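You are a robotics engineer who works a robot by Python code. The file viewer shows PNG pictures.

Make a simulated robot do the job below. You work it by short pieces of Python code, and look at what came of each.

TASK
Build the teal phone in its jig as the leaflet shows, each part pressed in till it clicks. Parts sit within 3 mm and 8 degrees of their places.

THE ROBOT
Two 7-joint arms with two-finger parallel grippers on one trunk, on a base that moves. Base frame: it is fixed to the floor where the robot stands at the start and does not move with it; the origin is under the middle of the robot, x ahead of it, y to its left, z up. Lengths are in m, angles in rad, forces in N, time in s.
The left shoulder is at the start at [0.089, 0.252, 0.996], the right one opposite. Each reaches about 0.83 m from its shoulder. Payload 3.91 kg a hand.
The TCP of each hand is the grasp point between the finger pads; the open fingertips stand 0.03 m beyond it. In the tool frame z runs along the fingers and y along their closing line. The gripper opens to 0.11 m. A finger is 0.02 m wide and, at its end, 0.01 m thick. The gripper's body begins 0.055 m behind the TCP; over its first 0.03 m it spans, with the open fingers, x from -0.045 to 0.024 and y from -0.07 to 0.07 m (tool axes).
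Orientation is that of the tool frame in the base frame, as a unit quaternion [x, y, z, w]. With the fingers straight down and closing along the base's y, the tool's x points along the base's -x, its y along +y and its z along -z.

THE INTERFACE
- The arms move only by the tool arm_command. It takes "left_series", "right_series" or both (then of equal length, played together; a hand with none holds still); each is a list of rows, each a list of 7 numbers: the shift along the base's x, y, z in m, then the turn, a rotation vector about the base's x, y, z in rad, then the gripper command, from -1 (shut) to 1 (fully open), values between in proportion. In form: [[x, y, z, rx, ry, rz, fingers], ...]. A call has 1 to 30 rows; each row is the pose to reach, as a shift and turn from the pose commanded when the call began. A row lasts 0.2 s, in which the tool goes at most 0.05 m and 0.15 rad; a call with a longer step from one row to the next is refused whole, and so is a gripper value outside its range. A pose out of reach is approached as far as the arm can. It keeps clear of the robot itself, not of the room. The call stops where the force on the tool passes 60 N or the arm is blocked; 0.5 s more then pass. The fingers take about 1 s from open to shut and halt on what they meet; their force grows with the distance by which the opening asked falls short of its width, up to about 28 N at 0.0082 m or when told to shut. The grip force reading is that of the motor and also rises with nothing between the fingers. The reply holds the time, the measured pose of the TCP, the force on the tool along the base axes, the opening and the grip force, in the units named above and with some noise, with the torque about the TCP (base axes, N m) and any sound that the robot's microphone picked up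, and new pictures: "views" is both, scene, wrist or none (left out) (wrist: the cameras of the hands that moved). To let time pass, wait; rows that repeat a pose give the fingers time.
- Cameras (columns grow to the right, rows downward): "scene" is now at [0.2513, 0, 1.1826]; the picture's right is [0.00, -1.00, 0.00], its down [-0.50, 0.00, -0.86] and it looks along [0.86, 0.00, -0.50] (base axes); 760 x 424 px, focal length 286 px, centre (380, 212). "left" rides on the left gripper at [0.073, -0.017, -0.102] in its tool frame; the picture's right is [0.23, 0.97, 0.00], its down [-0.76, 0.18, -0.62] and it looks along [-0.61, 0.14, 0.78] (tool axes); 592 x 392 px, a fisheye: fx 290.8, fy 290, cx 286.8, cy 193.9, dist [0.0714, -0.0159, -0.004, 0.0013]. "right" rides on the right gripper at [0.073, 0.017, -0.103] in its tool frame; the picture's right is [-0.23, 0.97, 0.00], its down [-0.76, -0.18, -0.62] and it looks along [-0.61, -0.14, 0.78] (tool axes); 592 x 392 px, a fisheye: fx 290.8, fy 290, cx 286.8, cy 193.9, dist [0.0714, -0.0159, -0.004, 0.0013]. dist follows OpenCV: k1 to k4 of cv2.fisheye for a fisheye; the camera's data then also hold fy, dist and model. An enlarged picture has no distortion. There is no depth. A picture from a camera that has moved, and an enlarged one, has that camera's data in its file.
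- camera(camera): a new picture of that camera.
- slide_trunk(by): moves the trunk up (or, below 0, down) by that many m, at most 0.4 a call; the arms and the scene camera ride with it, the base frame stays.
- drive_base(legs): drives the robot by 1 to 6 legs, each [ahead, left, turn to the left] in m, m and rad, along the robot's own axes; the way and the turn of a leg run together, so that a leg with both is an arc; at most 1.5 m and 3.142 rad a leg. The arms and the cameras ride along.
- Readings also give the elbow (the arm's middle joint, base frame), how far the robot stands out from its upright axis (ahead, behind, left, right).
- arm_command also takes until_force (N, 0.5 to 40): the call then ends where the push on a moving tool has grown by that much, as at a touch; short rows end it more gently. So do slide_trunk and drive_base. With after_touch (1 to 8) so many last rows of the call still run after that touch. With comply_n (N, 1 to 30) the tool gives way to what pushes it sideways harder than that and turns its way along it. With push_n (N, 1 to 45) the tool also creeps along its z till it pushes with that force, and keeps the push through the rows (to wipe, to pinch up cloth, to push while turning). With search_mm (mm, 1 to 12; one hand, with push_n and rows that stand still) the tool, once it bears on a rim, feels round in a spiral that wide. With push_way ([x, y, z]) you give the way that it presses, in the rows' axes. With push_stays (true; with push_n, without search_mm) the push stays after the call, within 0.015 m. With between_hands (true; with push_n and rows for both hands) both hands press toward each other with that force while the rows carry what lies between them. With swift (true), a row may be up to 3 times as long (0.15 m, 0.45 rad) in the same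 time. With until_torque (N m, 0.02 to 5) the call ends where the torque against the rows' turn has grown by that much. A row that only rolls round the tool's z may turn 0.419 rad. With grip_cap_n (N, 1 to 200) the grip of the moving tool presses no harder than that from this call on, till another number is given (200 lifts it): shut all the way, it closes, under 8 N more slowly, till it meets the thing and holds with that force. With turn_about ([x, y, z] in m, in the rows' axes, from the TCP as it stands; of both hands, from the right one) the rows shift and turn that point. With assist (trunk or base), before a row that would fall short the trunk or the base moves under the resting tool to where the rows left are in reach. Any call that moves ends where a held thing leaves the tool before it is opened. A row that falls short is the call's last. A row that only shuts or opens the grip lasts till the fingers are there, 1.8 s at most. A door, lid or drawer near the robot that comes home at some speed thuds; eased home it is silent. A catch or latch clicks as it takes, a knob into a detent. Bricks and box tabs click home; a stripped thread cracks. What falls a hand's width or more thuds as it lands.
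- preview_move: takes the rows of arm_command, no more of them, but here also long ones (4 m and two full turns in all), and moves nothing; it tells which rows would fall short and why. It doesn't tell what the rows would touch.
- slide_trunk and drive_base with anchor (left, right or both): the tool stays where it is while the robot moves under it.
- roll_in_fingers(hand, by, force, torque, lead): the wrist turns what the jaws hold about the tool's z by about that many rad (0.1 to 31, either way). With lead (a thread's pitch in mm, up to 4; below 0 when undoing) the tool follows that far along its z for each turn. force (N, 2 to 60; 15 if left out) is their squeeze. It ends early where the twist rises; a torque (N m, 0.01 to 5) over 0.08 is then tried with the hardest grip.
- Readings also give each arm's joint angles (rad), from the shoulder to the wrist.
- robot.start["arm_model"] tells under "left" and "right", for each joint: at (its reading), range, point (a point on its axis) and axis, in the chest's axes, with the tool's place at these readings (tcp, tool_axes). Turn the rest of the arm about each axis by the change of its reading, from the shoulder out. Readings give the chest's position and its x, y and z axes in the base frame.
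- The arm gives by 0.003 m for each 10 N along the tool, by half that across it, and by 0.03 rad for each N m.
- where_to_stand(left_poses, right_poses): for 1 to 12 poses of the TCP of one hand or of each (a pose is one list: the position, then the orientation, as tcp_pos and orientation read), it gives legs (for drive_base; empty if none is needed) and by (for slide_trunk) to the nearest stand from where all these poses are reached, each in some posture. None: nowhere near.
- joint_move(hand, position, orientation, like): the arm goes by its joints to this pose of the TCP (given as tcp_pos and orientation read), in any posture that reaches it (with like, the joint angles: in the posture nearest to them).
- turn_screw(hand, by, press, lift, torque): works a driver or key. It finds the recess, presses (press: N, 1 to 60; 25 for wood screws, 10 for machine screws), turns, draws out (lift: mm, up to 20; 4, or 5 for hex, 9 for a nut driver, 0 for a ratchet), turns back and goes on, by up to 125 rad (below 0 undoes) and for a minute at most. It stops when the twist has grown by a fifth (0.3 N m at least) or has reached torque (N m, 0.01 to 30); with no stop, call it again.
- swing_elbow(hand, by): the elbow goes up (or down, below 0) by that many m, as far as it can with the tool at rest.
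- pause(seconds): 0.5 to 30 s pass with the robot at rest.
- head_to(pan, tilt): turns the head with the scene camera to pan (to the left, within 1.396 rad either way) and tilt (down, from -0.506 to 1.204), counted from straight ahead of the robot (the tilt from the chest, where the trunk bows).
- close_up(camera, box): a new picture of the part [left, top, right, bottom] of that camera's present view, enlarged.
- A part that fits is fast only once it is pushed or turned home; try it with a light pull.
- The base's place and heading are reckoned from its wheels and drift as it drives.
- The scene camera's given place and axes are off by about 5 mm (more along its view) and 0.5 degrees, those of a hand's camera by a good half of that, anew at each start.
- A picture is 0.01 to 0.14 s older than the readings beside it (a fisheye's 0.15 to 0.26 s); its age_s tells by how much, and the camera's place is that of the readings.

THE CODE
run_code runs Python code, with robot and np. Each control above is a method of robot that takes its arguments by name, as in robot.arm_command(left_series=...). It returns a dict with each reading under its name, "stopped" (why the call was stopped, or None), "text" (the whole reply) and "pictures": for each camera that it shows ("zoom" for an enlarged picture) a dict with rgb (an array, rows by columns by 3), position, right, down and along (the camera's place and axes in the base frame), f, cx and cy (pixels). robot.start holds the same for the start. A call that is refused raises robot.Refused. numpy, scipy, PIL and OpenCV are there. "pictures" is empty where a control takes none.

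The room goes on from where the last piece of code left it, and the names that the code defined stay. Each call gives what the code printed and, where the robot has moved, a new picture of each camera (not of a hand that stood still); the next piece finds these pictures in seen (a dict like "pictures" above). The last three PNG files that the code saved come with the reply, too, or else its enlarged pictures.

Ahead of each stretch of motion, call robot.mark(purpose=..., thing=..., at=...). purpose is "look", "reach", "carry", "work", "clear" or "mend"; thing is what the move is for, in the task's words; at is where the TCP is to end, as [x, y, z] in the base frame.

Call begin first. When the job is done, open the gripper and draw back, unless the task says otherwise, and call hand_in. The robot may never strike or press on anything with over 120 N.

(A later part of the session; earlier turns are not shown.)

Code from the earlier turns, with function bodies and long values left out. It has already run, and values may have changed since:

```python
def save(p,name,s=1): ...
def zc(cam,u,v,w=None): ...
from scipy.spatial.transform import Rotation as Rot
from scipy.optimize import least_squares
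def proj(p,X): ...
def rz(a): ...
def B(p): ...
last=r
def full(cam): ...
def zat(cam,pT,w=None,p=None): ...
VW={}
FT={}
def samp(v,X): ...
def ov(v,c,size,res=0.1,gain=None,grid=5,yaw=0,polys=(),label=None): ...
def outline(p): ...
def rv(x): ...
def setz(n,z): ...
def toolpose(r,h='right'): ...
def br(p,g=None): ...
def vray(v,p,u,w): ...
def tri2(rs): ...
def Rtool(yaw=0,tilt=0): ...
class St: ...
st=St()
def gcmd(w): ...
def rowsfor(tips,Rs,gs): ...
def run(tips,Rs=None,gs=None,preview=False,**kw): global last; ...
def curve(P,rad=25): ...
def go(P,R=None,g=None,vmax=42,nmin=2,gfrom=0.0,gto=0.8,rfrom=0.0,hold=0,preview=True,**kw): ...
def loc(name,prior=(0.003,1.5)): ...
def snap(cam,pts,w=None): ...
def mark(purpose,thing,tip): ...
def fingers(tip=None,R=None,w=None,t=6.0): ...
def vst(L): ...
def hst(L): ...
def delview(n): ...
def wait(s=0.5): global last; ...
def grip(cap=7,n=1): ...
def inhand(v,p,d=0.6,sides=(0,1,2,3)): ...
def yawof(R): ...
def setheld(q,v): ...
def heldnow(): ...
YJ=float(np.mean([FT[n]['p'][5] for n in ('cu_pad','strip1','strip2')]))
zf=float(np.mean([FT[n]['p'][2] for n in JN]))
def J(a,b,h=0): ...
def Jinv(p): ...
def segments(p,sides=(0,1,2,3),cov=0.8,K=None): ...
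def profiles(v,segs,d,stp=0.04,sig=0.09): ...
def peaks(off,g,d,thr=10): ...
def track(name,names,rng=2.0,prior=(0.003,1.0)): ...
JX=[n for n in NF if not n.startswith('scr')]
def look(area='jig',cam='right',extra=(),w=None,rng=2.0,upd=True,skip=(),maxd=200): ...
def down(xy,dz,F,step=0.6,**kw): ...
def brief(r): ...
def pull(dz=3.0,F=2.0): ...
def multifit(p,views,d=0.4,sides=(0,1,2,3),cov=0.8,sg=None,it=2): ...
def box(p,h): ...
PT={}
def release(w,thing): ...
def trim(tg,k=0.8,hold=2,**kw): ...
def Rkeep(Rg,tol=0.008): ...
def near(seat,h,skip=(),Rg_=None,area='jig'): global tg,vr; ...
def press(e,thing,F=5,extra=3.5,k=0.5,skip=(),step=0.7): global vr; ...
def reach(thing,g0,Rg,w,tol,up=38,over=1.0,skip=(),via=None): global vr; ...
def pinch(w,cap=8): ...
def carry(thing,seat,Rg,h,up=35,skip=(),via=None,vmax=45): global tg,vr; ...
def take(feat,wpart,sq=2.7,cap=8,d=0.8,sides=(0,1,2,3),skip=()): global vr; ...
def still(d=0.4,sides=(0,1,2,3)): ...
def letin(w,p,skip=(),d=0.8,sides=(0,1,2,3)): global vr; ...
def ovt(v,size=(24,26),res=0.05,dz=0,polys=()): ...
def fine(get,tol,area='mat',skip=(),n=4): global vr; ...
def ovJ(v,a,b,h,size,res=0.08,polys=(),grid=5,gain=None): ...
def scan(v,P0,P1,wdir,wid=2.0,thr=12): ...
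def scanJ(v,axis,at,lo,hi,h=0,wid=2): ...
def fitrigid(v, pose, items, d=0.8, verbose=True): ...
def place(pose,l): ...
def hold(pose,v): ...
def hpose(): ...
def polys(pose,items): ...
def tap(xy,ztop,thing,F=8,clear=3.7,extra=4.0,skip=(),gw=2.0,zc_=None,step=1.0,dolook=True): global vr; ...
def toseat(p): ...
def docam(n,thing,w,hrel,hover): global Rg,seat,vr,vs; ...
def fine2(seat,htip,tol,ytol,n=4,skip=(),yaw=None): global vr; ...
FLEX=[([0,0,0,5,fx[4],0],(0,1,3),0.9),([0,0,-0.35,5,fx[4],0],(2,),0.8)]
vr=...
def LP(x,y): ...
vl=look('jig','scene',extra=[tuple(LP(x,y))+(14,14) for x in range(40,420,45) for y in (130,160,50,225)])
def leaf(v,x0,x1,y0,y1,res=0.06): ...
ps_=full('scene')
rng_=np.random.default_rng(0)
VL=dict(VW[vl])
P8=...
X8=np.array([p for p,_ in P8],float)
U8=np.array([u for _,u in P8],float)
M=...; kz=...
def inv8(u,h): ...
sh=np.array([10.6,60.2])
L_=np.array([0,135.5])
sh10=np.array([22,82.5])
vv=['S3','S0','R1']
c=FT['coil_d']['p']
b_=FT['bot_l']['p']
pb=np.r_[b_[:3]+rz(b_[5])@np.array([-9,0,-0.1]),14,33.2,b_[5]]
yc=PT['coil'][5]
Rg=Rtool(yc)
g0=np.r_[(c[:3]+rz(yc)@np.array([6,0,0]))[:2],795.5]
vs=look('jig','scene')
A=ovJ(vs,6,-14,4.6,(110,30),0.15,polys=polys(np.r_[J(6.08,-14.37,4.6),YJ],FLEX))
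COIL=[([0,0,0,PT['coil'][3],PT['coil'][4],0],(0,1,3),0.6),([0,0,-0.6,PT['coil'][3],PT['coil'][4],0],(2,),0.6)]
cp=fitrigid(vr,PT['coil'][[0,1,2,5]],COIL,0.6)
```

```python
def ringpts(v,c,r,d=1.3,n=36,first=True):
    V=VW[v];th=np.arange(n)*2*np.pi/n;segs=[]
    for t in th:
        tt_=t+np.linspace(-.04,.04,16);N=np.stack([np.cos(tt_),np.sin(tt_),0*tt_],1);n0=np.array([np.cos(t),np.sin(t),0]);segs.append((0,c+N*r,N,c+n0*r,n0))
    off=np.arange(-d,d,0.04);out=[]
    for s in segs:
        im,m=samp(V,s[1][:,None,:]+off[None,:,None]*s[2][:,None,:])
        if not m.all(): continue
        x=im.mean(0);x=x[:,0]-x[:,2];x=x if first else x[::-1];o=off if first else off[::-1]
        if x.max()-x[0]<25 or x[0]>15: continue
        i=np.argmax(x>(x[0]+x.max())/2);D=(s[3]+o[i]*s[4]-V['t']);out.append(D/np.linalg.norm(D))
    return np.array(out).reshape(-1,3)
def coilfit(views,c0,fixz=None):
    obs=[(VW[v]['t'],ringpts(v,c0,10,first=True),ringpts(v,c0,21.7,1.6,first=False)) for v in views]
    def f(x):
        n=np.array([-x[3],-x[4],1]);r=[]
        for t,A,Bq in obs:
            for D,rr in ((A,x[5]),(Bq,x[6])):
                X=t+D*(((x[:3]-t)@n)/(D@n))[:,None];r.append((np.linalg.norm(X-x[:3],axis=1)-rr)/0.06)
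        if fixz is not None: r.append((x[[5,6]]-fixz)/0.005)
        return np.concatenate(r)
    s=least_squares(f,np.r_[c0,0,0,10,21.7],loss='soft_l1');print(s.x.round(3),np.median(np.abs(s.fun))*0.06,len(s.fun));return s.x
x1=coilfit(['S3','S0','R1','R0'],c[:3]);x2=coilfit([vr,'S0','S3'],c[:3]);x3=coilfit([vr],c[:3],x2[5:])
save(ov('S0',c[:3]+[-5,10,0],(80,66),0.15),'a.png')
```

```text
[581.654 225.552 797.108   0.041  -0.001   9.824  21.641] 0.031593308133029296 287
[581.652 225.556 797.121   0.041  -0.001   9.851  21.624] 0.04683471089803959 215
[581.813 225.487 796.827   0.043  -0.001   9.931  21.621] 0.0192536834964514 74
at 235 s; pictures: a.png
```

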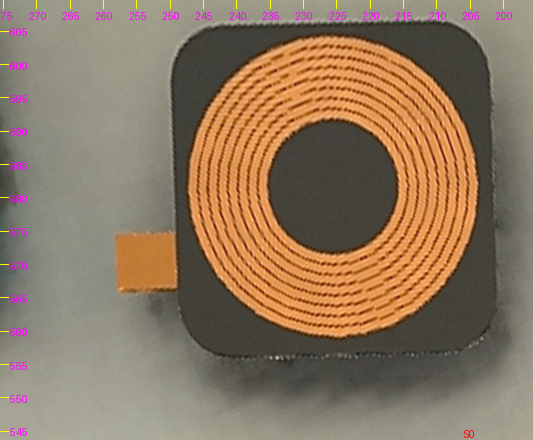

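```python
pinch(46,6)
vr=look('mat',skip=('coil_d','coil_tab'));FT['coil_d']['gone']=FT['coil_tab']['gone']=True
VW[vr]['tiles'].append(zat('right',c[:3],220));x4=coilfit([vr],c[:3],x3[5:]);save(ovt(vr,(80,70),0.2,1.4),'a.png')
assert 47<last['right_grip_width']*1000<48.6 and last['right_grasp_force']>2
hold(np.r_[x4[:3],yawof(st.R)],vr)
FT['batt_in']['sides']=(1,2,3)
seat=J(0,-14.05,5.3);Rg=rv(np.array([0,x4[3],0]))@rz(YJ-yawof(st.R))@st.R
e=carry('charging coil',seat,Rg,5.0)
VW[vr]['tiles'].append(zat('right',hpose()[:3],220));x5=coilfit([vr],hpose()[:3],x3[5:]);print(x5[:3]-hpose()[:3])
save(ovJ(vr,0,-10,hpose()[2]-zf,(90,70),0.15,polys=[outline(np.r_[hpose()[:3],24,24,hpose()[3]])]),'a.png')
```

```text
t 236.5 tipread [587.6 225.7 794.9] F [-1.  -0.5 -0.6] mean [-0.2  0.1  0.2] Tq [ 0.01 -0.02 -0.04] w 47.5 gf 7.4 {}
R154 (59, 86, 0.031) tip [587.   225.52 795.57] -exp [-0.01 -0.06 -0.07] rot [-0.2  0.8  9.1] -read [-0.6 -0.2  0.7]
[581.792 225.485 796.809   0.042   0.001   9.938  21.619] 0.019383536391073264 74
in tool [ 5.21   0.108 -1.249  0.   ]
t 240.0 tipread [353.1 354.9 807.6] F [-0.1 -0.5  0.5] mean [-0.2  0.1  0.4] Tq [-0.01 -0.05  0.  ] w 47.5 gf 7.2 {}
R155 (111, 138, 0.043) tip [351.71 355.03 808.67] -exp [-2.66  0.82 -0.19] rot [ 7.5 -1.3 -7.8] -read [-1.4  0.1  1. ]
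to go [ 2.66 -0.85 -4.8 ]
[346.58  355.196 810.1     0.      0.007   9.937  21.619] 0.01848730093356643 74
[ 0.0256 -0.008  -0.022 ]
at 240 s; pictures: scene, right, a.png
```

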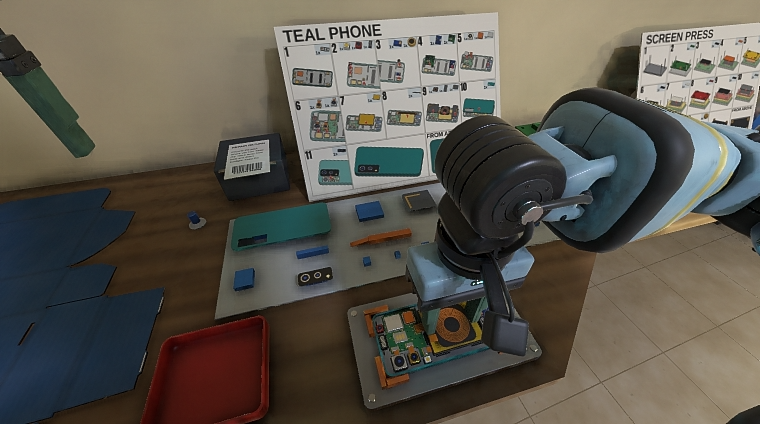

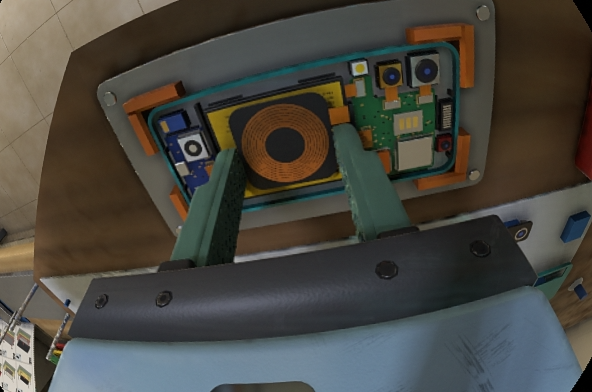

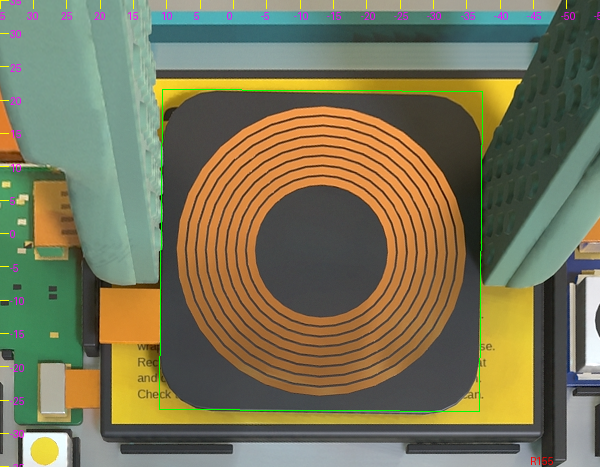

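```python
e=fine2(seat,6.3,[0.6,0.6,1.1],0.015)
if np.abs(e[:2]).max()<0.7:
    run([st.tip]*2,gs=[52,52]);vr=look();VW[vr]['tiles'].append(zat('right',seat,220))
    x5=coilfit([vr],seat+[0,0,1],x3[5:]);print(Jinv(x5))
save(ovJ(vr,0,-10,6.3,(90,70),0.15,polys=[outline(np.r_[seat+[0,0,1],24,24,YJ])]),'a.png')
```

```text
t 240.9 tipread [353.7 354.9 805.9] F [-0.1 -0.6  0.3] mean [-0.4  0.5 -0.4] Tq [-0.01  0.02  0.01] w 47.5 gf 7.4 {}
R156 (112, 138, 0.045) tip [355.03 354.07 806.96] -exp [ 0.66 -0.1   0.64] rot [-0.   0.  -0.8] -read [ 1.3 -0.8  1. ]
t 241.6 tipread [354.7 354.4 805.8] F [-1.5 -0.3  0. ] mean [-1.   0.5  0.2] Tq [-0.02  0.01 -0.01] w 47.5 gf 7.2 {}
R157 (112, 138, 0.048) tip [355.43 353.86 805.9 ] -exp [ 0.73 -0.26 -0.74] rot [0.5 1.4 4.3] -read [ 0.7 -0.5  0.1]
t 242.3 tipread [355.5 353.9 806.2] F [-0.8 -0.8  0.1] mean [-0.9  0.5  0.1] Tq [-0.01  0.02  0.02] w 47.5 gf 7.6 {}
R158 (111, 138, 0.048) tip [355.14 353.48 806.91] -exp [ 0.07 -0.49  0.87] rot [ 0.2 -0.7 -0.1] -read [-0.4 -0.5  0.7]
t 243.0 tipread [355.4 353.9 806.1] F [-0.7  0.4  1.1] mean [-0.8 -0.2  0.3] Tq [-0.02  0.    0.02] w 47.5 gf 7.5 {}
R159 (111, 138, 0.05) tip [355.16 353.86 806.37] -exp [ 0.22  0.2  -0.4 ] rot [-0.6  0.1  0.2] -read [-0.3 -0.1  0.2]
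to go [-0.794  0.338 -0.05   0.004]
at 243 s; pictures: scene, right, a.png
```

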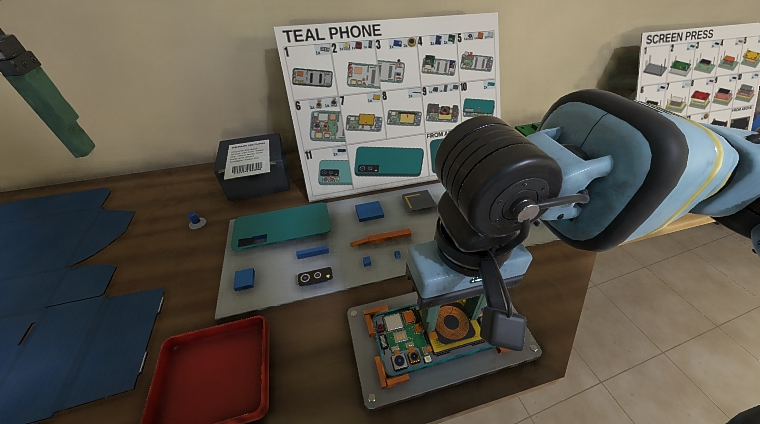

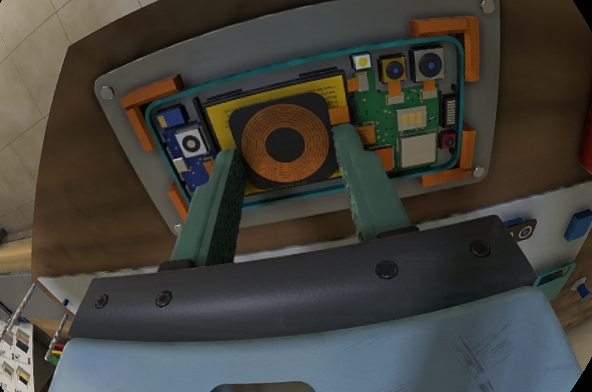

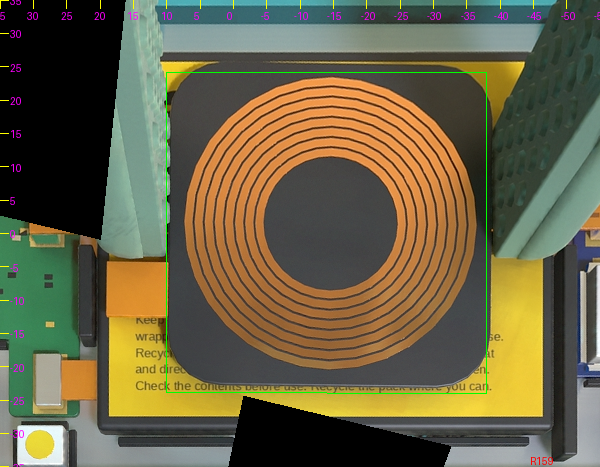

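```python
run([st.tip]*2,gs=[52,52]);vr=look();VW[vr]['tiles'].append(zat('right',seat,220))
x5=coilfit([vr],seat+[0,0,1],x3[5:]);print(Jinv(x5))
save(ovJ(vr,0,-10,6.3,(90,70),0.2,polys=[outline(np.r_[seat+[0,0,1],24,24,YJ])]),'a.png')
```

```text
t 243.8 tipread [356.2 356.  806.5] F [-0.6  0.9 -0.2] mean [-0.2 -0.5 -0. ] Tq [-0.   -0.02  0.  ] w 52.3 gf 0.0 {}
R160 (112, 138, 0.048) tip [355.28 354.53 806.39] -exp [0.11 0.68 0.03] rot [-0.7  0.3  0.1] -read [-0.9 -1.5 -0.1]
[349.307 354.54  807.026   0.001  -0.001   9.938  21.619] 0.019899111382705392 74
[  0.0886 -13.8597   7.0073]
at 244 s; pictures: scene, right, a.png
```

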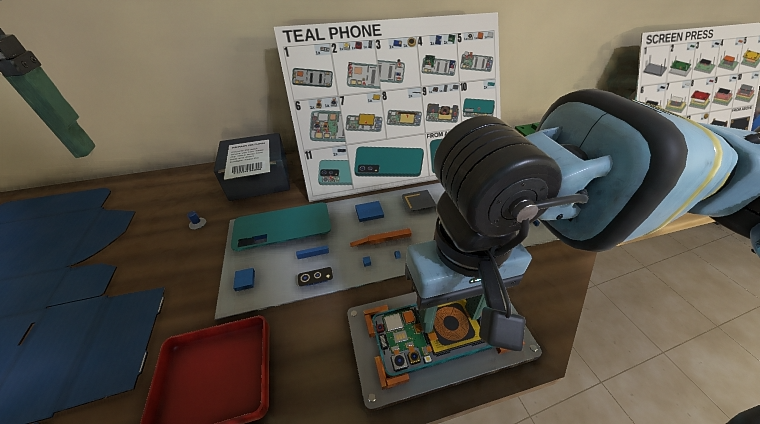

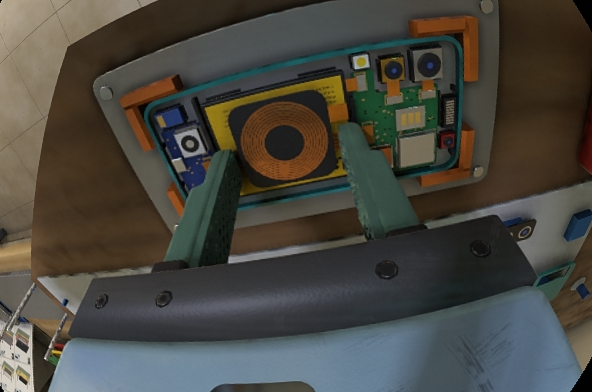

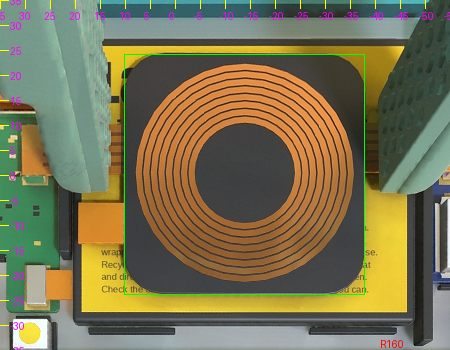

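```python
def tap(xy,ztop,thing,F=8,clear=3.7,extra=4.0,skip=(),gw=0,R=None,step=1.0,dolook=True):
    global vr
    mark('work',thing,np.r_[xy[:2],ztop])
    zc2=ztop+clear;p0=st.tip.copy();up=np.r_[p0[:2],max(zc2,p0[2])];d=np.linalg.norm(np.array(xy[:2])-p0[:2])
    n=int(max(2,np.ceil(np.sqrt(d/2.5)),np.ceil(abs(st.g-gw)/22)+1));u=np.arange(1,n+1)/n;u=3*u*u-2*u**3
    pre=[up] if up[2]>p0[2]+1.0 else []
    tips=pre+[up+(np.r_[xy[:2],zc2]-up)*x for x in u]
    w=np.zeros(3) if R is None else Rot.from_matrix(R@st.R.T).as_rotvec();Rs=[st.R]*len(pre)+[rv(w*x)@st.R for x in u]
    run(tips+tips[-1:],Rs=Rs+Rs[-1:],gs=[st.g]*len(pre)+[gw]*(n+1),grip_cap_n=200)
    r=down(None,zc2-ztop+extra,F,step=step)
    if dolook: vr=look(skip=skip);print('tipJ',Jinv(st.tip).round(2))
    return r
r=tap(J(1,-14),zf+6.3,'charging coil',clear=4.0,F=8,gw=10,R=Rtool(YJ))
save(ovJ(vr,0,-10,5.8,(90,70),0.3),'a.png')
```

```text
t 244.9 tipread [351.2 353.2 811.5] F [ 0.4  0.5 -0.1] mean  Tq [ 0.01 -0.01  0.  ] w 9.6 gf 0.1 {}
t 247.0 tipread [351.6 354.5 805.9] F [0.9 0.1 1.3] mean  Tq [ 0.02 -0.01  0.02] w 9.6 gf 0.5 {'stopped': 'stopped in row 8 (right hand): the force on the tool changed by as much as was asked', 'heard': 'snap'}
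R161 (125, 138, 0.044) tip [350.66 353.77 806.42] -exp [ 0.12 -1.87  1.71] rot [ 0.3  2.  -4.1] -read [-0.9 -0.7  0.5]
tipJ [  1.44 -14.62   6.41]
at 247 s; pictures: scene, right, a.png
```

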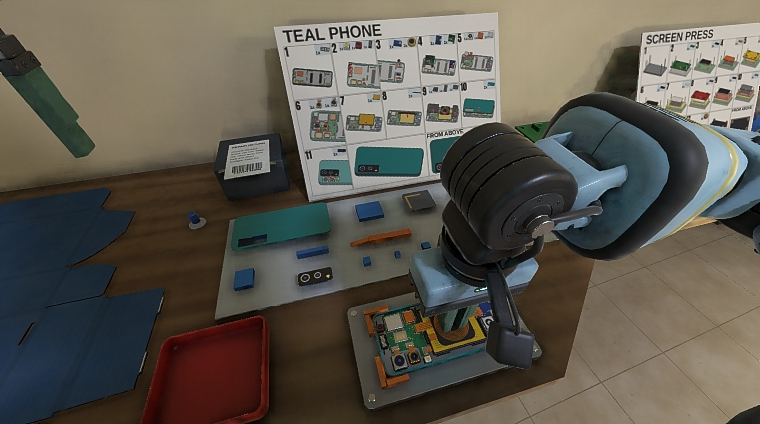

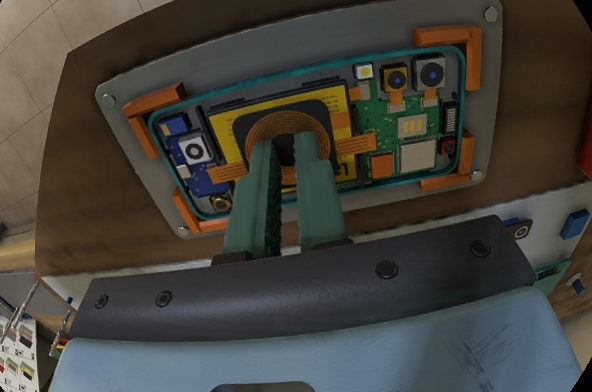

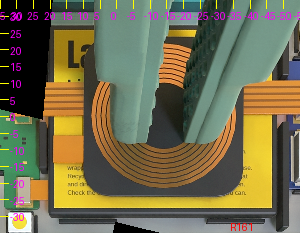

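```python
pb=PT['bot'];bpose=np.r_[pb[:2],788.3,pb[5]]
BOT=[([8.53,0,0.05,1.58,22.06,0],(0,1,2,3),0.9)];BOTO=[([0,0,0,14,33.1,0],(0,1,2,3),0.6)]
Rg=Rtool(pb[5]);g0=np.r_[(pb[:3]+rz(pb[5])@np.array([-2.5,0,0]))[:2],787.6]
reach('narrow cover',g0,Rg,78,None,over=3.8)
e=g0-st.tip;print('to go',e.round(2),'tilt',st.R[:2,2].round(4))
vs=look('jig','scene');xc=coilfit([vs],J(0,-14,5.8),x1[5:]);print('coil',Jinv(xc))
assert np.abs(e[:2]).max()<4
down(g0[:2],-e[2]+2.0,2.5,step=0.9);vr=look('mat');print('to go',(g0-st.tip).round(2),'tilt',st.R[:2,2].round(4))
VW[vr]['tiles'].append(zat('right',st.tip,260))
save(ovt(vr,(104,44),0.12,0.7,polys=fingers()+polys(bpose,BOT+BOTO)),'a.png')
```

```text
t 250.7 tipread [531.  140.5 790.5] F [0.7 0.5 0.5] mean [ 0.1  0.2 -0.2] Tq [ 0.01 -0.02  0.01] w 78.0 gf 0.0 {}
R162 (51, 86, 0.048) tip [530.88 140.45 791.67] -exp [ 0.04 -1.52  0.27] rot [ 0.2 -3.6  9.6] -read [-0.2 -0.   1.2]
to go [-0.04  1.52 -4.07] tilt [0.0036 0.0003]
S163 (138, 138, 0.029)
[349.481 354.114 805.535  -0.001  -0.001   9.895  21.639] 0.017937201721130336 74
coil [  0.2656 -14.2846   5.5166]
t 252.7 tipread [530.1 142.4 787.1] F [-1.4  0.6  0.5] mean  Tq [-0.04  0.02  0.03] w 78.0 gf 0.5 {'stopped': 'stopped in row 7 (right hand): the force on the tool changed by as much as was asked'}
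R164 (46, 86, 0.037) tip [530.73 143.24 787.63] -exp [ 0.79  0.91 -0.64] rot [-1.4  2.4  0.3] -read [0.6 0.9 0.5]
to go [ 0.11 -1.27 -0.03] tilt [ 0.0012 -0.0011]
at 253 s; pictures: scene, right, a.png
```

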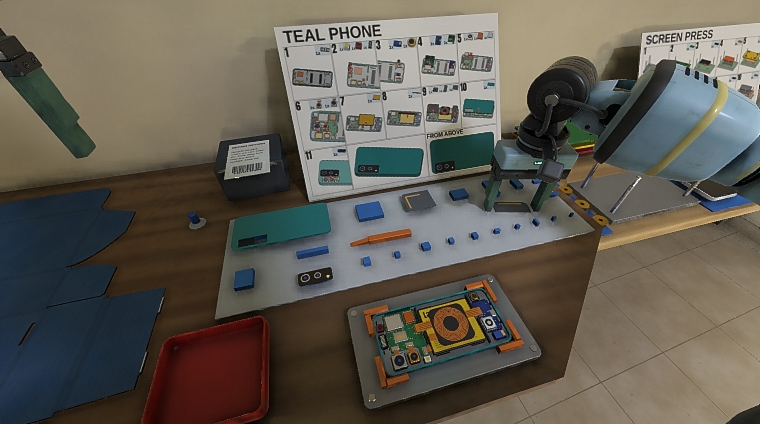

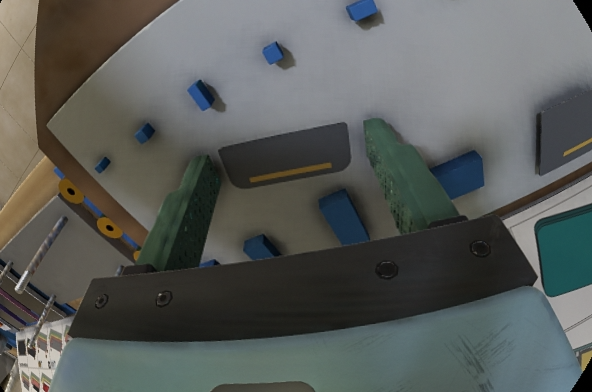

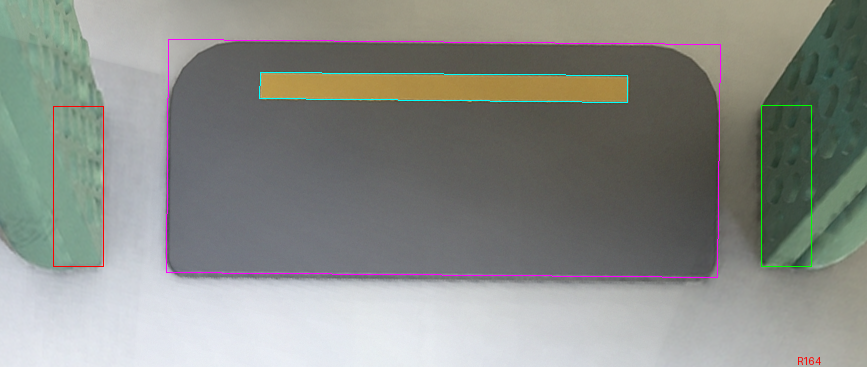

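```python
pinch(64,6)
vr=look('mat',skip=('bot_l',));FT['bot_l']['gone']=True;VW[vr]['tiles'].append(zat('right',st.tip,260))
y=(st.R.T@(bpose[:3]-st.tip))[1];bpose[:3]-=st.R[:,1]*(y-0.08)
bpose=fitrigid(vr,bpose,BOT,0.7);hold(bpose,vr)
save(ovt(vr,(104,44),0.15,0.7,polys=fingers()+polys(bpose,BOT+BOTO)),'a.png')
```

```text
t 254.7 tipread [530.1 142.2 787.1] F [-0.6  0.6 -0.2] mean [ 0.  -0.1  0. ] Tq [ 0.    0.02 -0.02] w 65.1 gf 5.9 {}
R165 (30, 72, 0.041) tip [530.75 143.21 787.64] -exp [ 0.03 -0.02  0.01] rot [  0.6  -0.6 -10.1] -read [0.7 1.  0.5]
pose [533.514 142.546 788.3    -0.28 ] change [-0.078  0.069  0.     0.001] inliers 16 / 16
in tool [-2.838  0.124 -0.656  0.001]
at 255 s; pictures: scene, right, a.png
```

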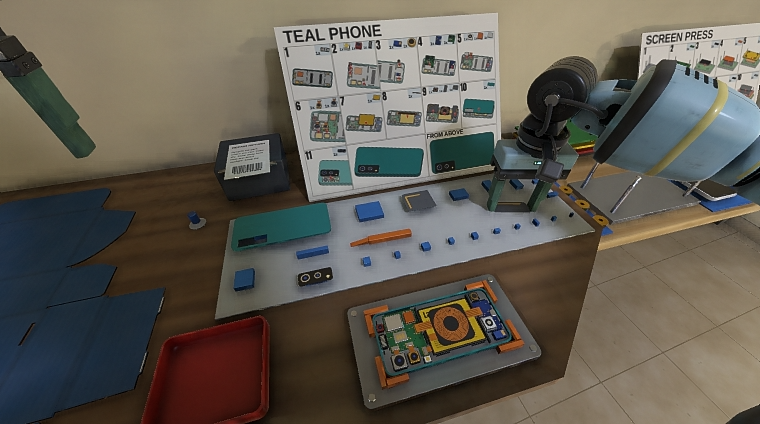

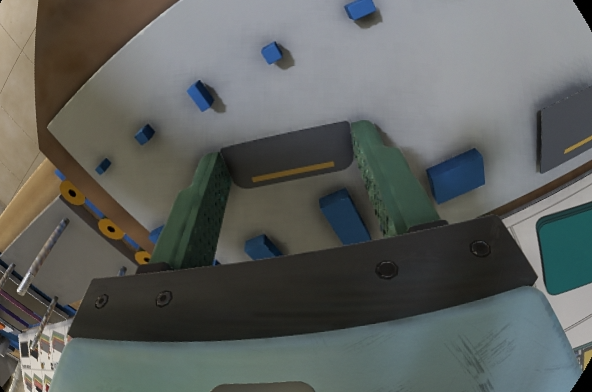

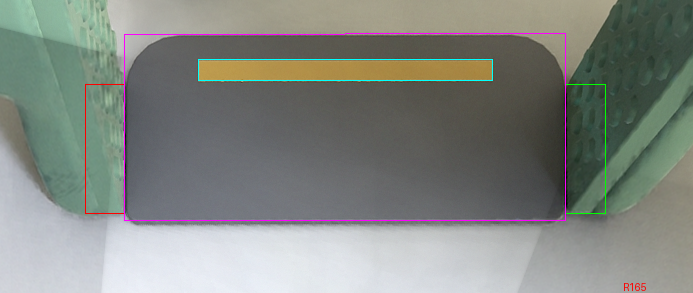

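```python
xc=coilfit(['R161',vs],J(0,-14,5.8));print(Jinv(xc))
FT['coil_in']=dict(p=np.r_[xc[:3],xc[6]],ref='S3',jig=True,w=0.6)
for n in ('jack_in','motor_in','spk_in'): FT[n]['gone']=True
for n in JX: FT[n]['jig']=True;FT[n]['w']=0.3
seat=J(0,-65.1,6.1);Rg=Rtool(YJ-np.pi/2-st.h[5])
e=carry('narrow cover',seat,Rg,5.0,up=35)
VW[vr]['tiles'].append(zat('right',st.tip,260));bpose=fitrigid(vr,hpose(),BOT,0.7)
save(ovJ(vr,0,-58,hpose()[2]-zf,(70,104),0.2,polys=fingers()+polys(bpose,BOT+BOTO)),'a.png')
```

```text
[349.285 354.303 806.061  -0.     -0.001   9.91   21.584] 0.018799664505692704 110
[  0.0684 -14.0973   6.0431]
t 258.4 tipread [349. 308. 812.] F [ 0.4  0.2 -0.6] mean [-0.1 -0.3  0.3] Tq [-0.01 -0.   -0.02] w 65.1 gf 5.8 {}
R166 (66, 218, 0.065) tip [348.96 307.51 811.41] -exp [0.15 1.37 0.94] rot [1.9 4.4 5.8] -read [-0.  -0.5 -0.6]
to go [-0.17 -1.37 -5.94]
pose [349.038 304.692 812.056  -1.568] change [-0.049  0.019  0.     0.003] inliers 16 / 16
at 258 s; pictures: scene, right, a.png
```

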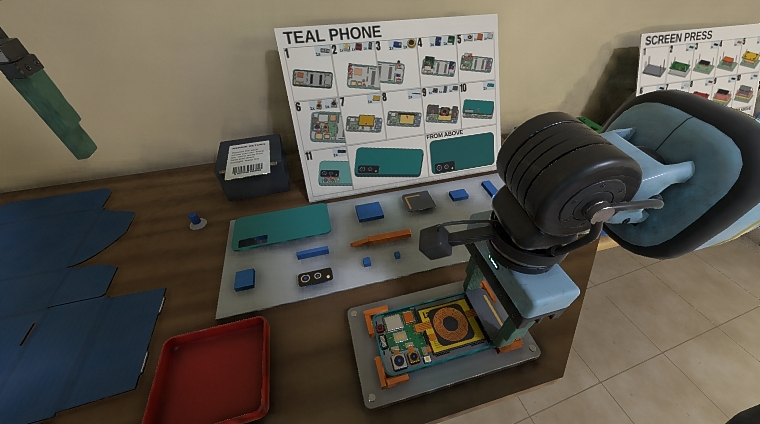

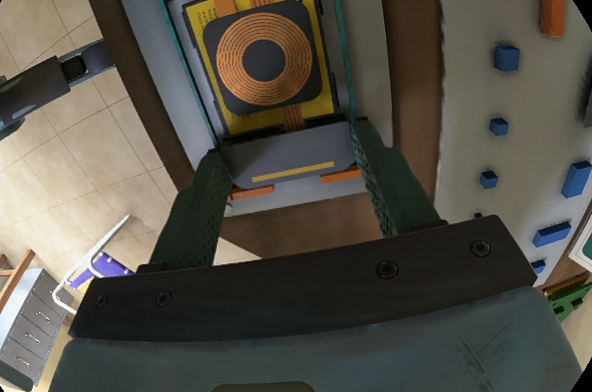

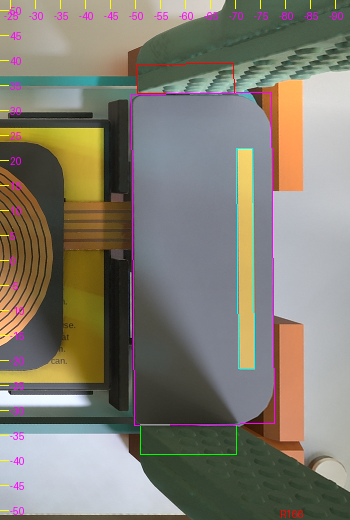

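```python
hold(bpose,vr)
e=fine2(seat,7.5,[0.75,0.75,1.1],0.015,yaw=YJ-np.pi/2,n=3)
if np.abs(e[:2]).max()<0.9:
    run([st.tip]*2,gs=[70,70]);vr=look();VW[vr]['tiles'].append(zat('right',st.tip,260))
    P=np.r_[seat+[0,0,1.1],YJ-np.pi/2];bpose=fitrigid(vr,P,BOT,1.1)
save(ovJ(vr,0,-58,7.2,(70,104),0.2,polys=polys(P,BOT+BOTO)),'a.png')
```

```text
in tool [-2.819  0.075 -0.656  0.004]
t 259.3 tipread [348.9 307.2 806.5] F [0.3 0.9 0.1] mean [0.3 0.4 0.2] Tq [ 0.04 -0.02  0.03] w 65.1 gf 5.8 {}
R167 (65, 218, 0.081) tip [348.54 305.72 807.92] -exp [-0.3 -0.4  0.4] rot [-2.3 -1.3  1.2] -read [-0.3 -1.5  1.4]
to go [ 0.293  0.403 -0.397 -0.01 ]
t 260.6 tipread [348.9 307.2 806.6] F [ 0.3  0.7 -0.5] mean [ 0.1  0.2 -0.1] Tq [0.   0.   0.01] w 69.8 gf 0.0 {}
R168 (74, 218, 0.091) tip [348.56 305.67 807.88] -exp [ 0.02 -0.04 -0.03] rot [ 0.6  0.1 -0. ] -read [-0.3 -1.5  1.3]
pose [348.868 303.953 807.218  -1.566] change [-0.047  0.652  0.     0.01 ] inliers 15 / 16
at 261 s; pictures: scene, right, a.png
```

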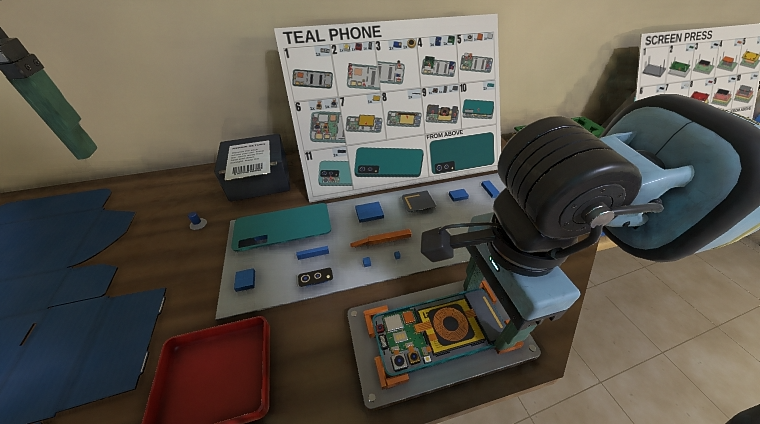

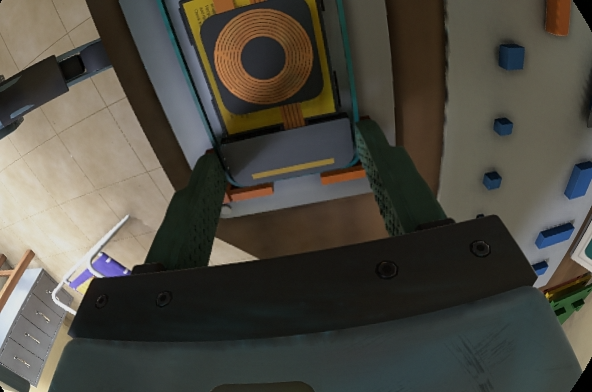

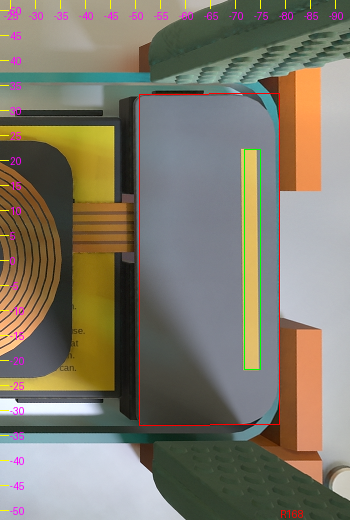

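```python
r=tap(J(0,-64.6),zf+6.6,'narrow cover',clear=4.0,F=8,gw=20)
save(ovJ(vr,0,-58,6.1,(70,104),0.35),'a.png')
```

```text
t 262.5 tipread [350.1 303.9 809.3] F [0.5 0.6 0.9] mean  Tq [-0.04  0.01  0.02] w 19.8 gf 0.0 {}
t 264.3 tipread [350.  304.3 807.7] F [-0.2  0.2  1.7] mean  Tq [-0.01  0.01  0.01] w 19.8 gf 0.0 {'stopped': 'stopped in row 6 (right hand): the force on the tool changed by as much as was asked', 'heard': 'snap'}
R169 (75, 218, 0.094) tip [349.72 303.71 806.92] -exp [ 0.97 -0.45 -2.09] rot [ 1.  -2.4  0.5] -read [-0.2 -0.5 -0.8]
tipJ [  0.81 -64.68   6.91]
at 264 s; pictures: scene, right, a.png
```

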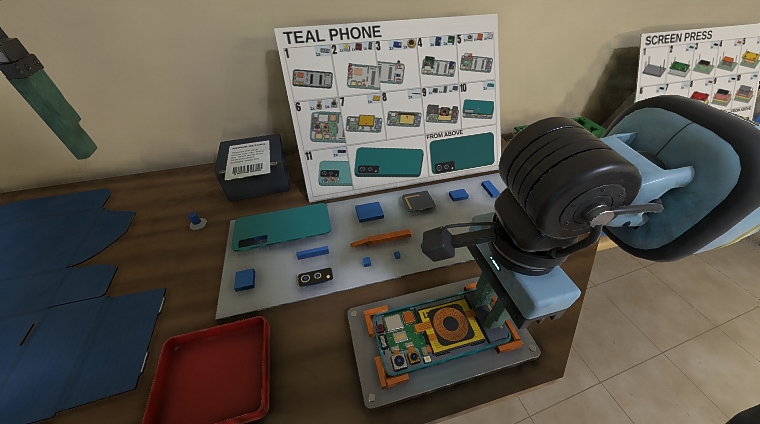

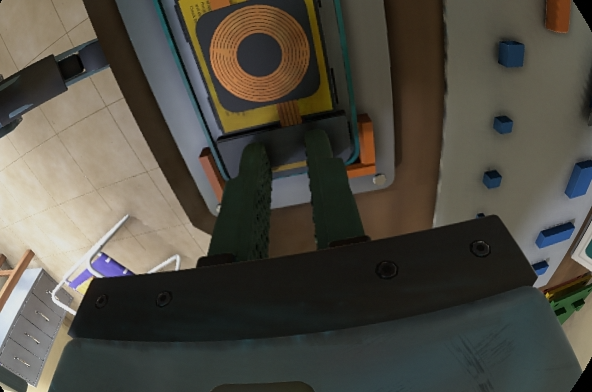

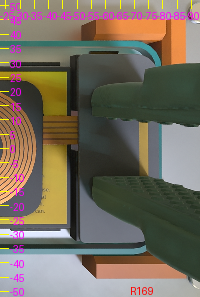

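```python
pt=PT['top'];tp=np.array([588.8,306.87,797.15,-0.006])
FT['top_o']=dict(p=np.r_[tp[:3],24,27.63,tp[3]],ref='S3',sides=(0,2,3),cov=0.6)
TOP=[(np.r_[(FT[n]['p'][:3]-tp[:3])@rz(tp[3]),FT[n]['p'][3:5],0],(0,1,2,3),0.75) for n in ('top_v','top_h')];TOPO=[([0,0,0,24,27.63,0],(0,1,2,3),0.6)]
Rg=Rtool(-np.pi/2+tp[3]);g0=np.r_[tp[:2],795.4]
reach('wide cover',g0,Rg,60,[1.5,4,1.1],over=0.4)
vs=look('jig','scene');P=np.r_[J(0,-65,6.1),YJ-np.pi/2];bpose=fitrigid(vs,P,BOT,0.9);print('narrow cover at',Jinv(bpose))
FT['bot_in']=dict(p=place(bpose,BOT[0][0]),ref='S3',jig=True)
A=ovJ(vs,0,-55,6.1,(70,84),0.2,polys=polys(bpose,BOT+BOTO));save(A,'a.png')
pinch(45.8,6)
vr=look('mat',skip=('top_v','top_h','top_o'),upd=False);V=VW[vr];V0=VW['R%d'%(st.n-2)]
for k in ('R','t','tip','Rt'): V[k]=V0[k].copy()
V['tiles'].append(zat('right',st.tip,260))
y=(st.R.T@(tp[:3]-st.tip))[1];tp[:3]-=st.R[:,1]*(y-0.08)
tp=fitrigid(vr,tp,TOP,0.8);hold(tp,vr)
for n in ('top_v','top_h','top_o'): FT[n]['gone']=True
save(hst([A,ov(vr,tp[:3],(80,84),0.2,polys=polys(tp,TOP+TOPO))]),'a.png')
assert 46.5<last['right_grip_width']*1000<48.8 and last['right_grasp_force']>2
for n in ('ear_in','sim_m_in'): FT[n]['gone']=True
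seat=J(9.95,49.85,6.1);Rg=Rtool(YJ-st.h[5])
e=carry('wide cover',seat,Rg,5.6,up=35)
VW[vr]['tiles'].append(zat('right',st.tip,260));tp=fitrigid(vr,hpose(),TOP,0.7)
save(hst([A,ovJ(vr,0,50,hpose()[2]-zf,(90,100),0.2,polys=polys(tp,TOP+TOPO))]),'a.png')
```

```text
t 267.7 tipread [587.4 304.9 794.4] F [ 0.2  0.4 -0.4] mean [-0.2 -0.4  0.3] Tq [-0.02 -0.03  0.02] w 59.7 gf 0.0 {}
R170 (41, 66, 0.092) tip [586.95 306.2  795.7 ] -exp [-1.85 -0.67 -0.1 ] rot [2.1 1.7 0.2] -read [-0.5  1.3  1.3]
t 268.4 tipread [588.9 305.8 795.4] F [-0.   0.1  0.1] mean [ 0.3  0.3 -0.1] Tq [-0.03  0.01  0.03] w 59.7 gf 0.0 {}
R171 (42, 66, 0.089) tip [588.72 307.33 795.64] -exp [-0.08  0.46  0.24] rot [-0.8  0.   0.8] -read [-0.2  1.5  0.2]
to go [ 0.08 -0.46 -0.24]
S172 (186, 218, 0.085)
pose [349.139 303.686 806.118  -1.569] change [0.224 0.284 0.    0.008] inliers 16 / 16
narrow cover at [  0.2219 -64.7142   6.1   ]
t 269.8 tipread [589.  305.8 795.5] F [ 0.9 -0.   0.2] mean [ 0.1 -0.   0. ] Tq [ 0.03 -0.01  0.03] w 47.3 gf 7.1 {}
R173 (13, 30, 0.037) tip [589.44 307.2  795.57] -exp [ 0.72 -0.13 -0.07] rot [ 0.2  0.7 -2.1] -read [0.5 1.4 0.1]
pose [588.59  306.747 797.15   -0.008] change [-0.209 -0.123  0.    -0.002] inliers 22 / 22
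in tool [-0.579 -0.128 -1.51   1.568]
t 273.3 tipread [360.6 417.7 809.8] F [ 0.   0.2 -0.1] mean [-0.  -0.1 -0.2] Tq [ 0.04 -0.02  0.04] w 47.3 gf 7.4 {}
R174 (99, 216, 0.128) tip [360.43 417.85 811.69] -exp [ 0.75 -0.92  1.48] rot [ 3.3  3.2 -2.7] -read [-0.2  0.2  1.9]
to go [-0.76  0.92 -7.08]
pose [360.307 417.288 813.201  -0.007] change [0.006 0.023 0.    0.001] inliers 22 / 22
at 273 s; pictures: scene, right, a.png
```

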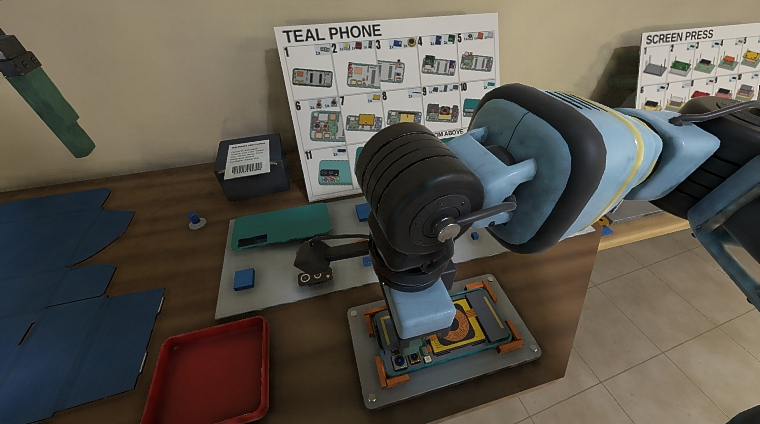

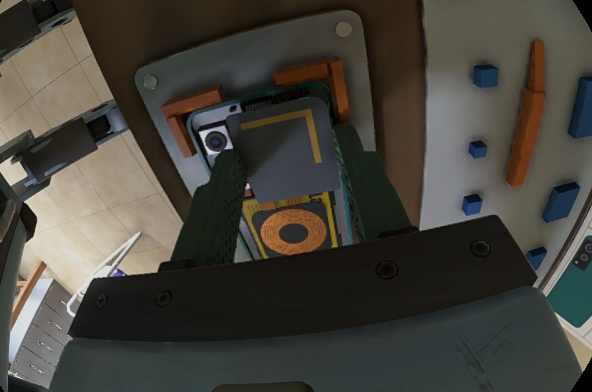

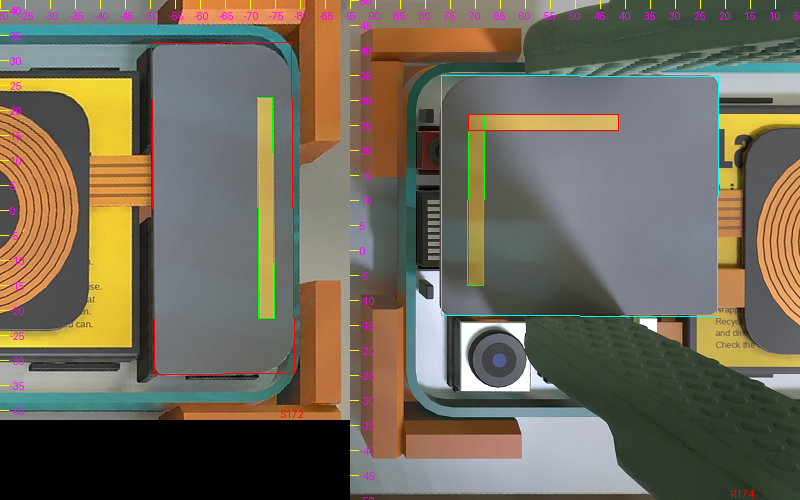

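```python
def rejig(v):
    names=[n for n in FT if FT[n].get('jig') and not FT[n].get('gone') and n not in JX];print(track(v,names,0))
    P0_=np.r_[np.mean([FT[n]['p'][:3] for n in JX],0),0]
    items=[(np.r_[FT[n]['p'][:3]-P0_[:3],FT[n]['p'][3:]],FT[n]['sides'],0.8) for n in JX]
    P=fitrigid(v,P0_,items,0.6)
    for n,it in zip(JX,items): FT[n]['p']=place(P,it[0])
FT['bot_in']['gone']=True;rejig(vs)
bpose=fitrigid(vs,bpose,BOT,0.5);FT['bot_in']=dict(p=place(bpose,BOT[0][0]),ref='S3',jig=True)
vr=look()
e=fine2(seat,7.5,[0.75,0.75,1.1],0.015,n=3)
assert np.abs(e[:2]).max()<0.9
run([st.tip]*2,gs=[52,52]);vr=look();VW[vr]['tiles'].append(zat('right',st.tip,260))
P=np.r_[seat+[0,0,1.1],YJ];tp=fitrigid(vr,P,TOP,1.1)
save(ovJ(vr,0,50,7.2,(90,100),0.2,polys=polys(P,TOP+TOPO)),'a.png')
if np.abs(tp-P)[:2].max()<0.9 and abs(tp[3]-P[3])<0.03: r=tap(J(10,49.8),zf+6.6,'wide cover',clear=4.3,F=8,gw=12)
```

```text
(95, 102, 0.022)
pose [349.03  368.649 805.789   0.002] change [-0.271  0.279  0.     0.002] inliers 65 / 94
pose [349.114 303.715 806.118  -1.569] change [-0.025  0.029  0.    -0.   ] inliers 16 / 16
R175 (89, 216, 0.095) tip [360.23 417.85 811.58] -exp [-0.2  -0.   -0.11] rot [-1.5 -2.6  2.4] -read [-0.4  0.2  1.8]
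t 274.2 tipread [360.7 419.1 806. ] F [-1.4 -0.5  1.1] mean [-1.4 -0.   1.8] Tq [-0.02 -0.01 -0.02] w 47.3 gf 7.9 {}
R176 (92, 216, 0.108) tip [360.05 418.81 806.16] -exp [ 0.38  0.04 -1.35] rot [ 0.9  1.4 -0.7] -read [-0.7 -0.3  0.2]
t 274.9 tipread [360.  418.3 806.3] F [ 0.2 -1.   0.7] mean [-0.1 -0.   0.9] Tq [ 0.   -0.01 -0.01] w 47.3 gf 6.9 {}
R177 (88, 216, 0.105) tip [359.27 418.87 806.22] -exp [-0.59  0.07 -0.62] rot [-1.7 -0.5  0.4] -read [-0.7  0.6 -0.1]
t 275.6 tipread [360.9 419.5 805.8] F [-0.9  0.7  0.4] mean [-1.  -0.6 -0.1] Tq [-0.03  0.03 -0.02] w 47.3 gf 7.3 {}
R178 (94, 216, 0.133) tip [360.01 419.28 806.35] -exp [ 0.6   0.45 -0.3 ] rot [-0.8 -0.6 -0.2] -read [-0.8 -0.2  0.5]
to go [-0.334 -0.511  1.168  0.001]
t 276.4 tipread [361.2 419.  807.5] F [0.9 0.9 0. ] mean [-0.3 -0.2  0. ] Tq [-0.01 -0.03 -0.03] w 52.5 gf 0.2 {}
R179 (81, 216, 0.093) tip [360.21 419.22 806.97] -exp [ 0.2  -0.06  0.62] rot [ 0.7  1.3 -0.4] -read [-1.   0.2 -0.5]
pose [358.799 417.757 807.218  -0.016] change [-0.745 -0.434  0.    -0.01 ] inliers 22 / 22
t 277.9 tipread [360.2 419.1 812.4] F [-0.2 -0.3  0.4] mean  Tq [0.02 0.03 0.04] w 12.7 gf 0.1 {}
t 280.3 tipread [359.6 417.5 807.1] F [-0.2 -0.4  0.1] mean  Tq [-0.03 -0.03  0.04] w 12.8 gf 0.3 {'stopped': 'stopped in row 9 (right hand): the force on the tool changed by as much as was asked', 'heard': 'snap'}
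R180 (93, 216, 0.115) tip [360.06 418.22 806.56] -exp [0.98 1.62 0.94] rot [-1.2  2.3 -2.2] -read [ 0.4  0.7 -0.5]
tipJ [10.46 49.88  6.54]
at 280 s; pictures: scene, right, a.png
```

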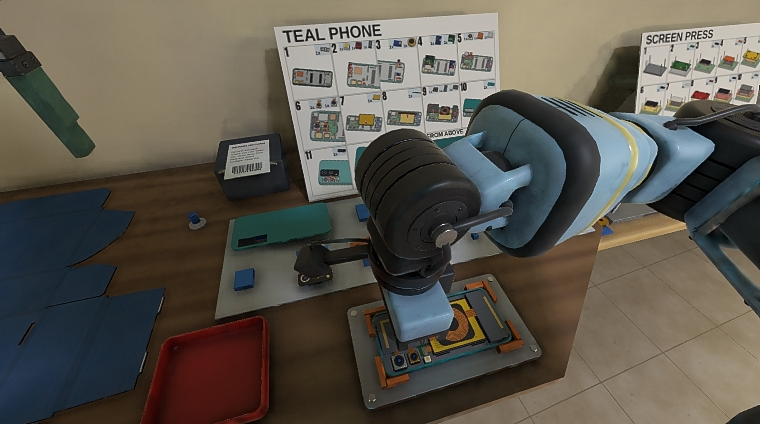

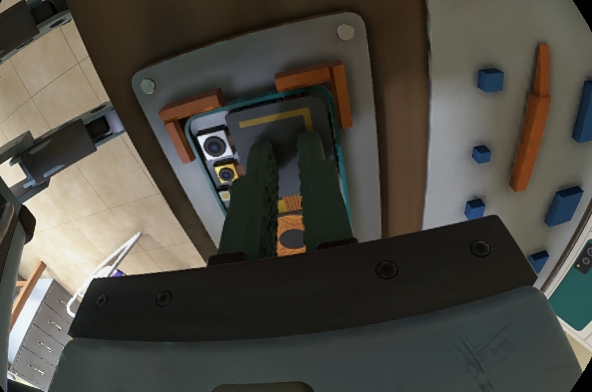

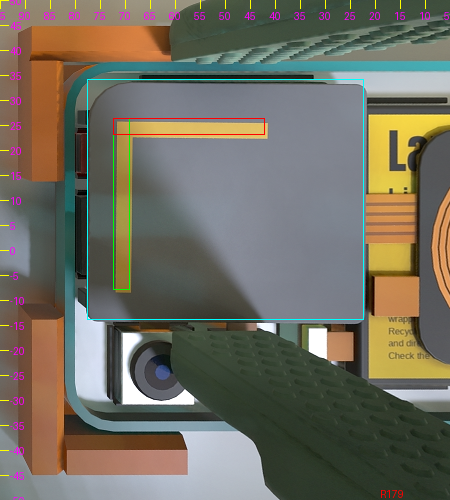

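```python
vv=['S3','S0','L0']
g1,g2,g3=[FT['glass_%d'%i]['p'] for i in (1,2,3)];print(g1,g2,g3)
save(vst([hst([ov(v,(588,555,799.3),(180,90),0.16,grid=10),ov(v,(468,512,799),(60,36),0.1)]) for v in ('S3','S0')]),'a.png')
```

```text
[470.6272 527.1944 799.2124   6.5431] [470.5198 509.1868 799.234    5.0501] [464.917  494.6953 798.9918   2.2484]
at 280 s; pictures: a.png
```

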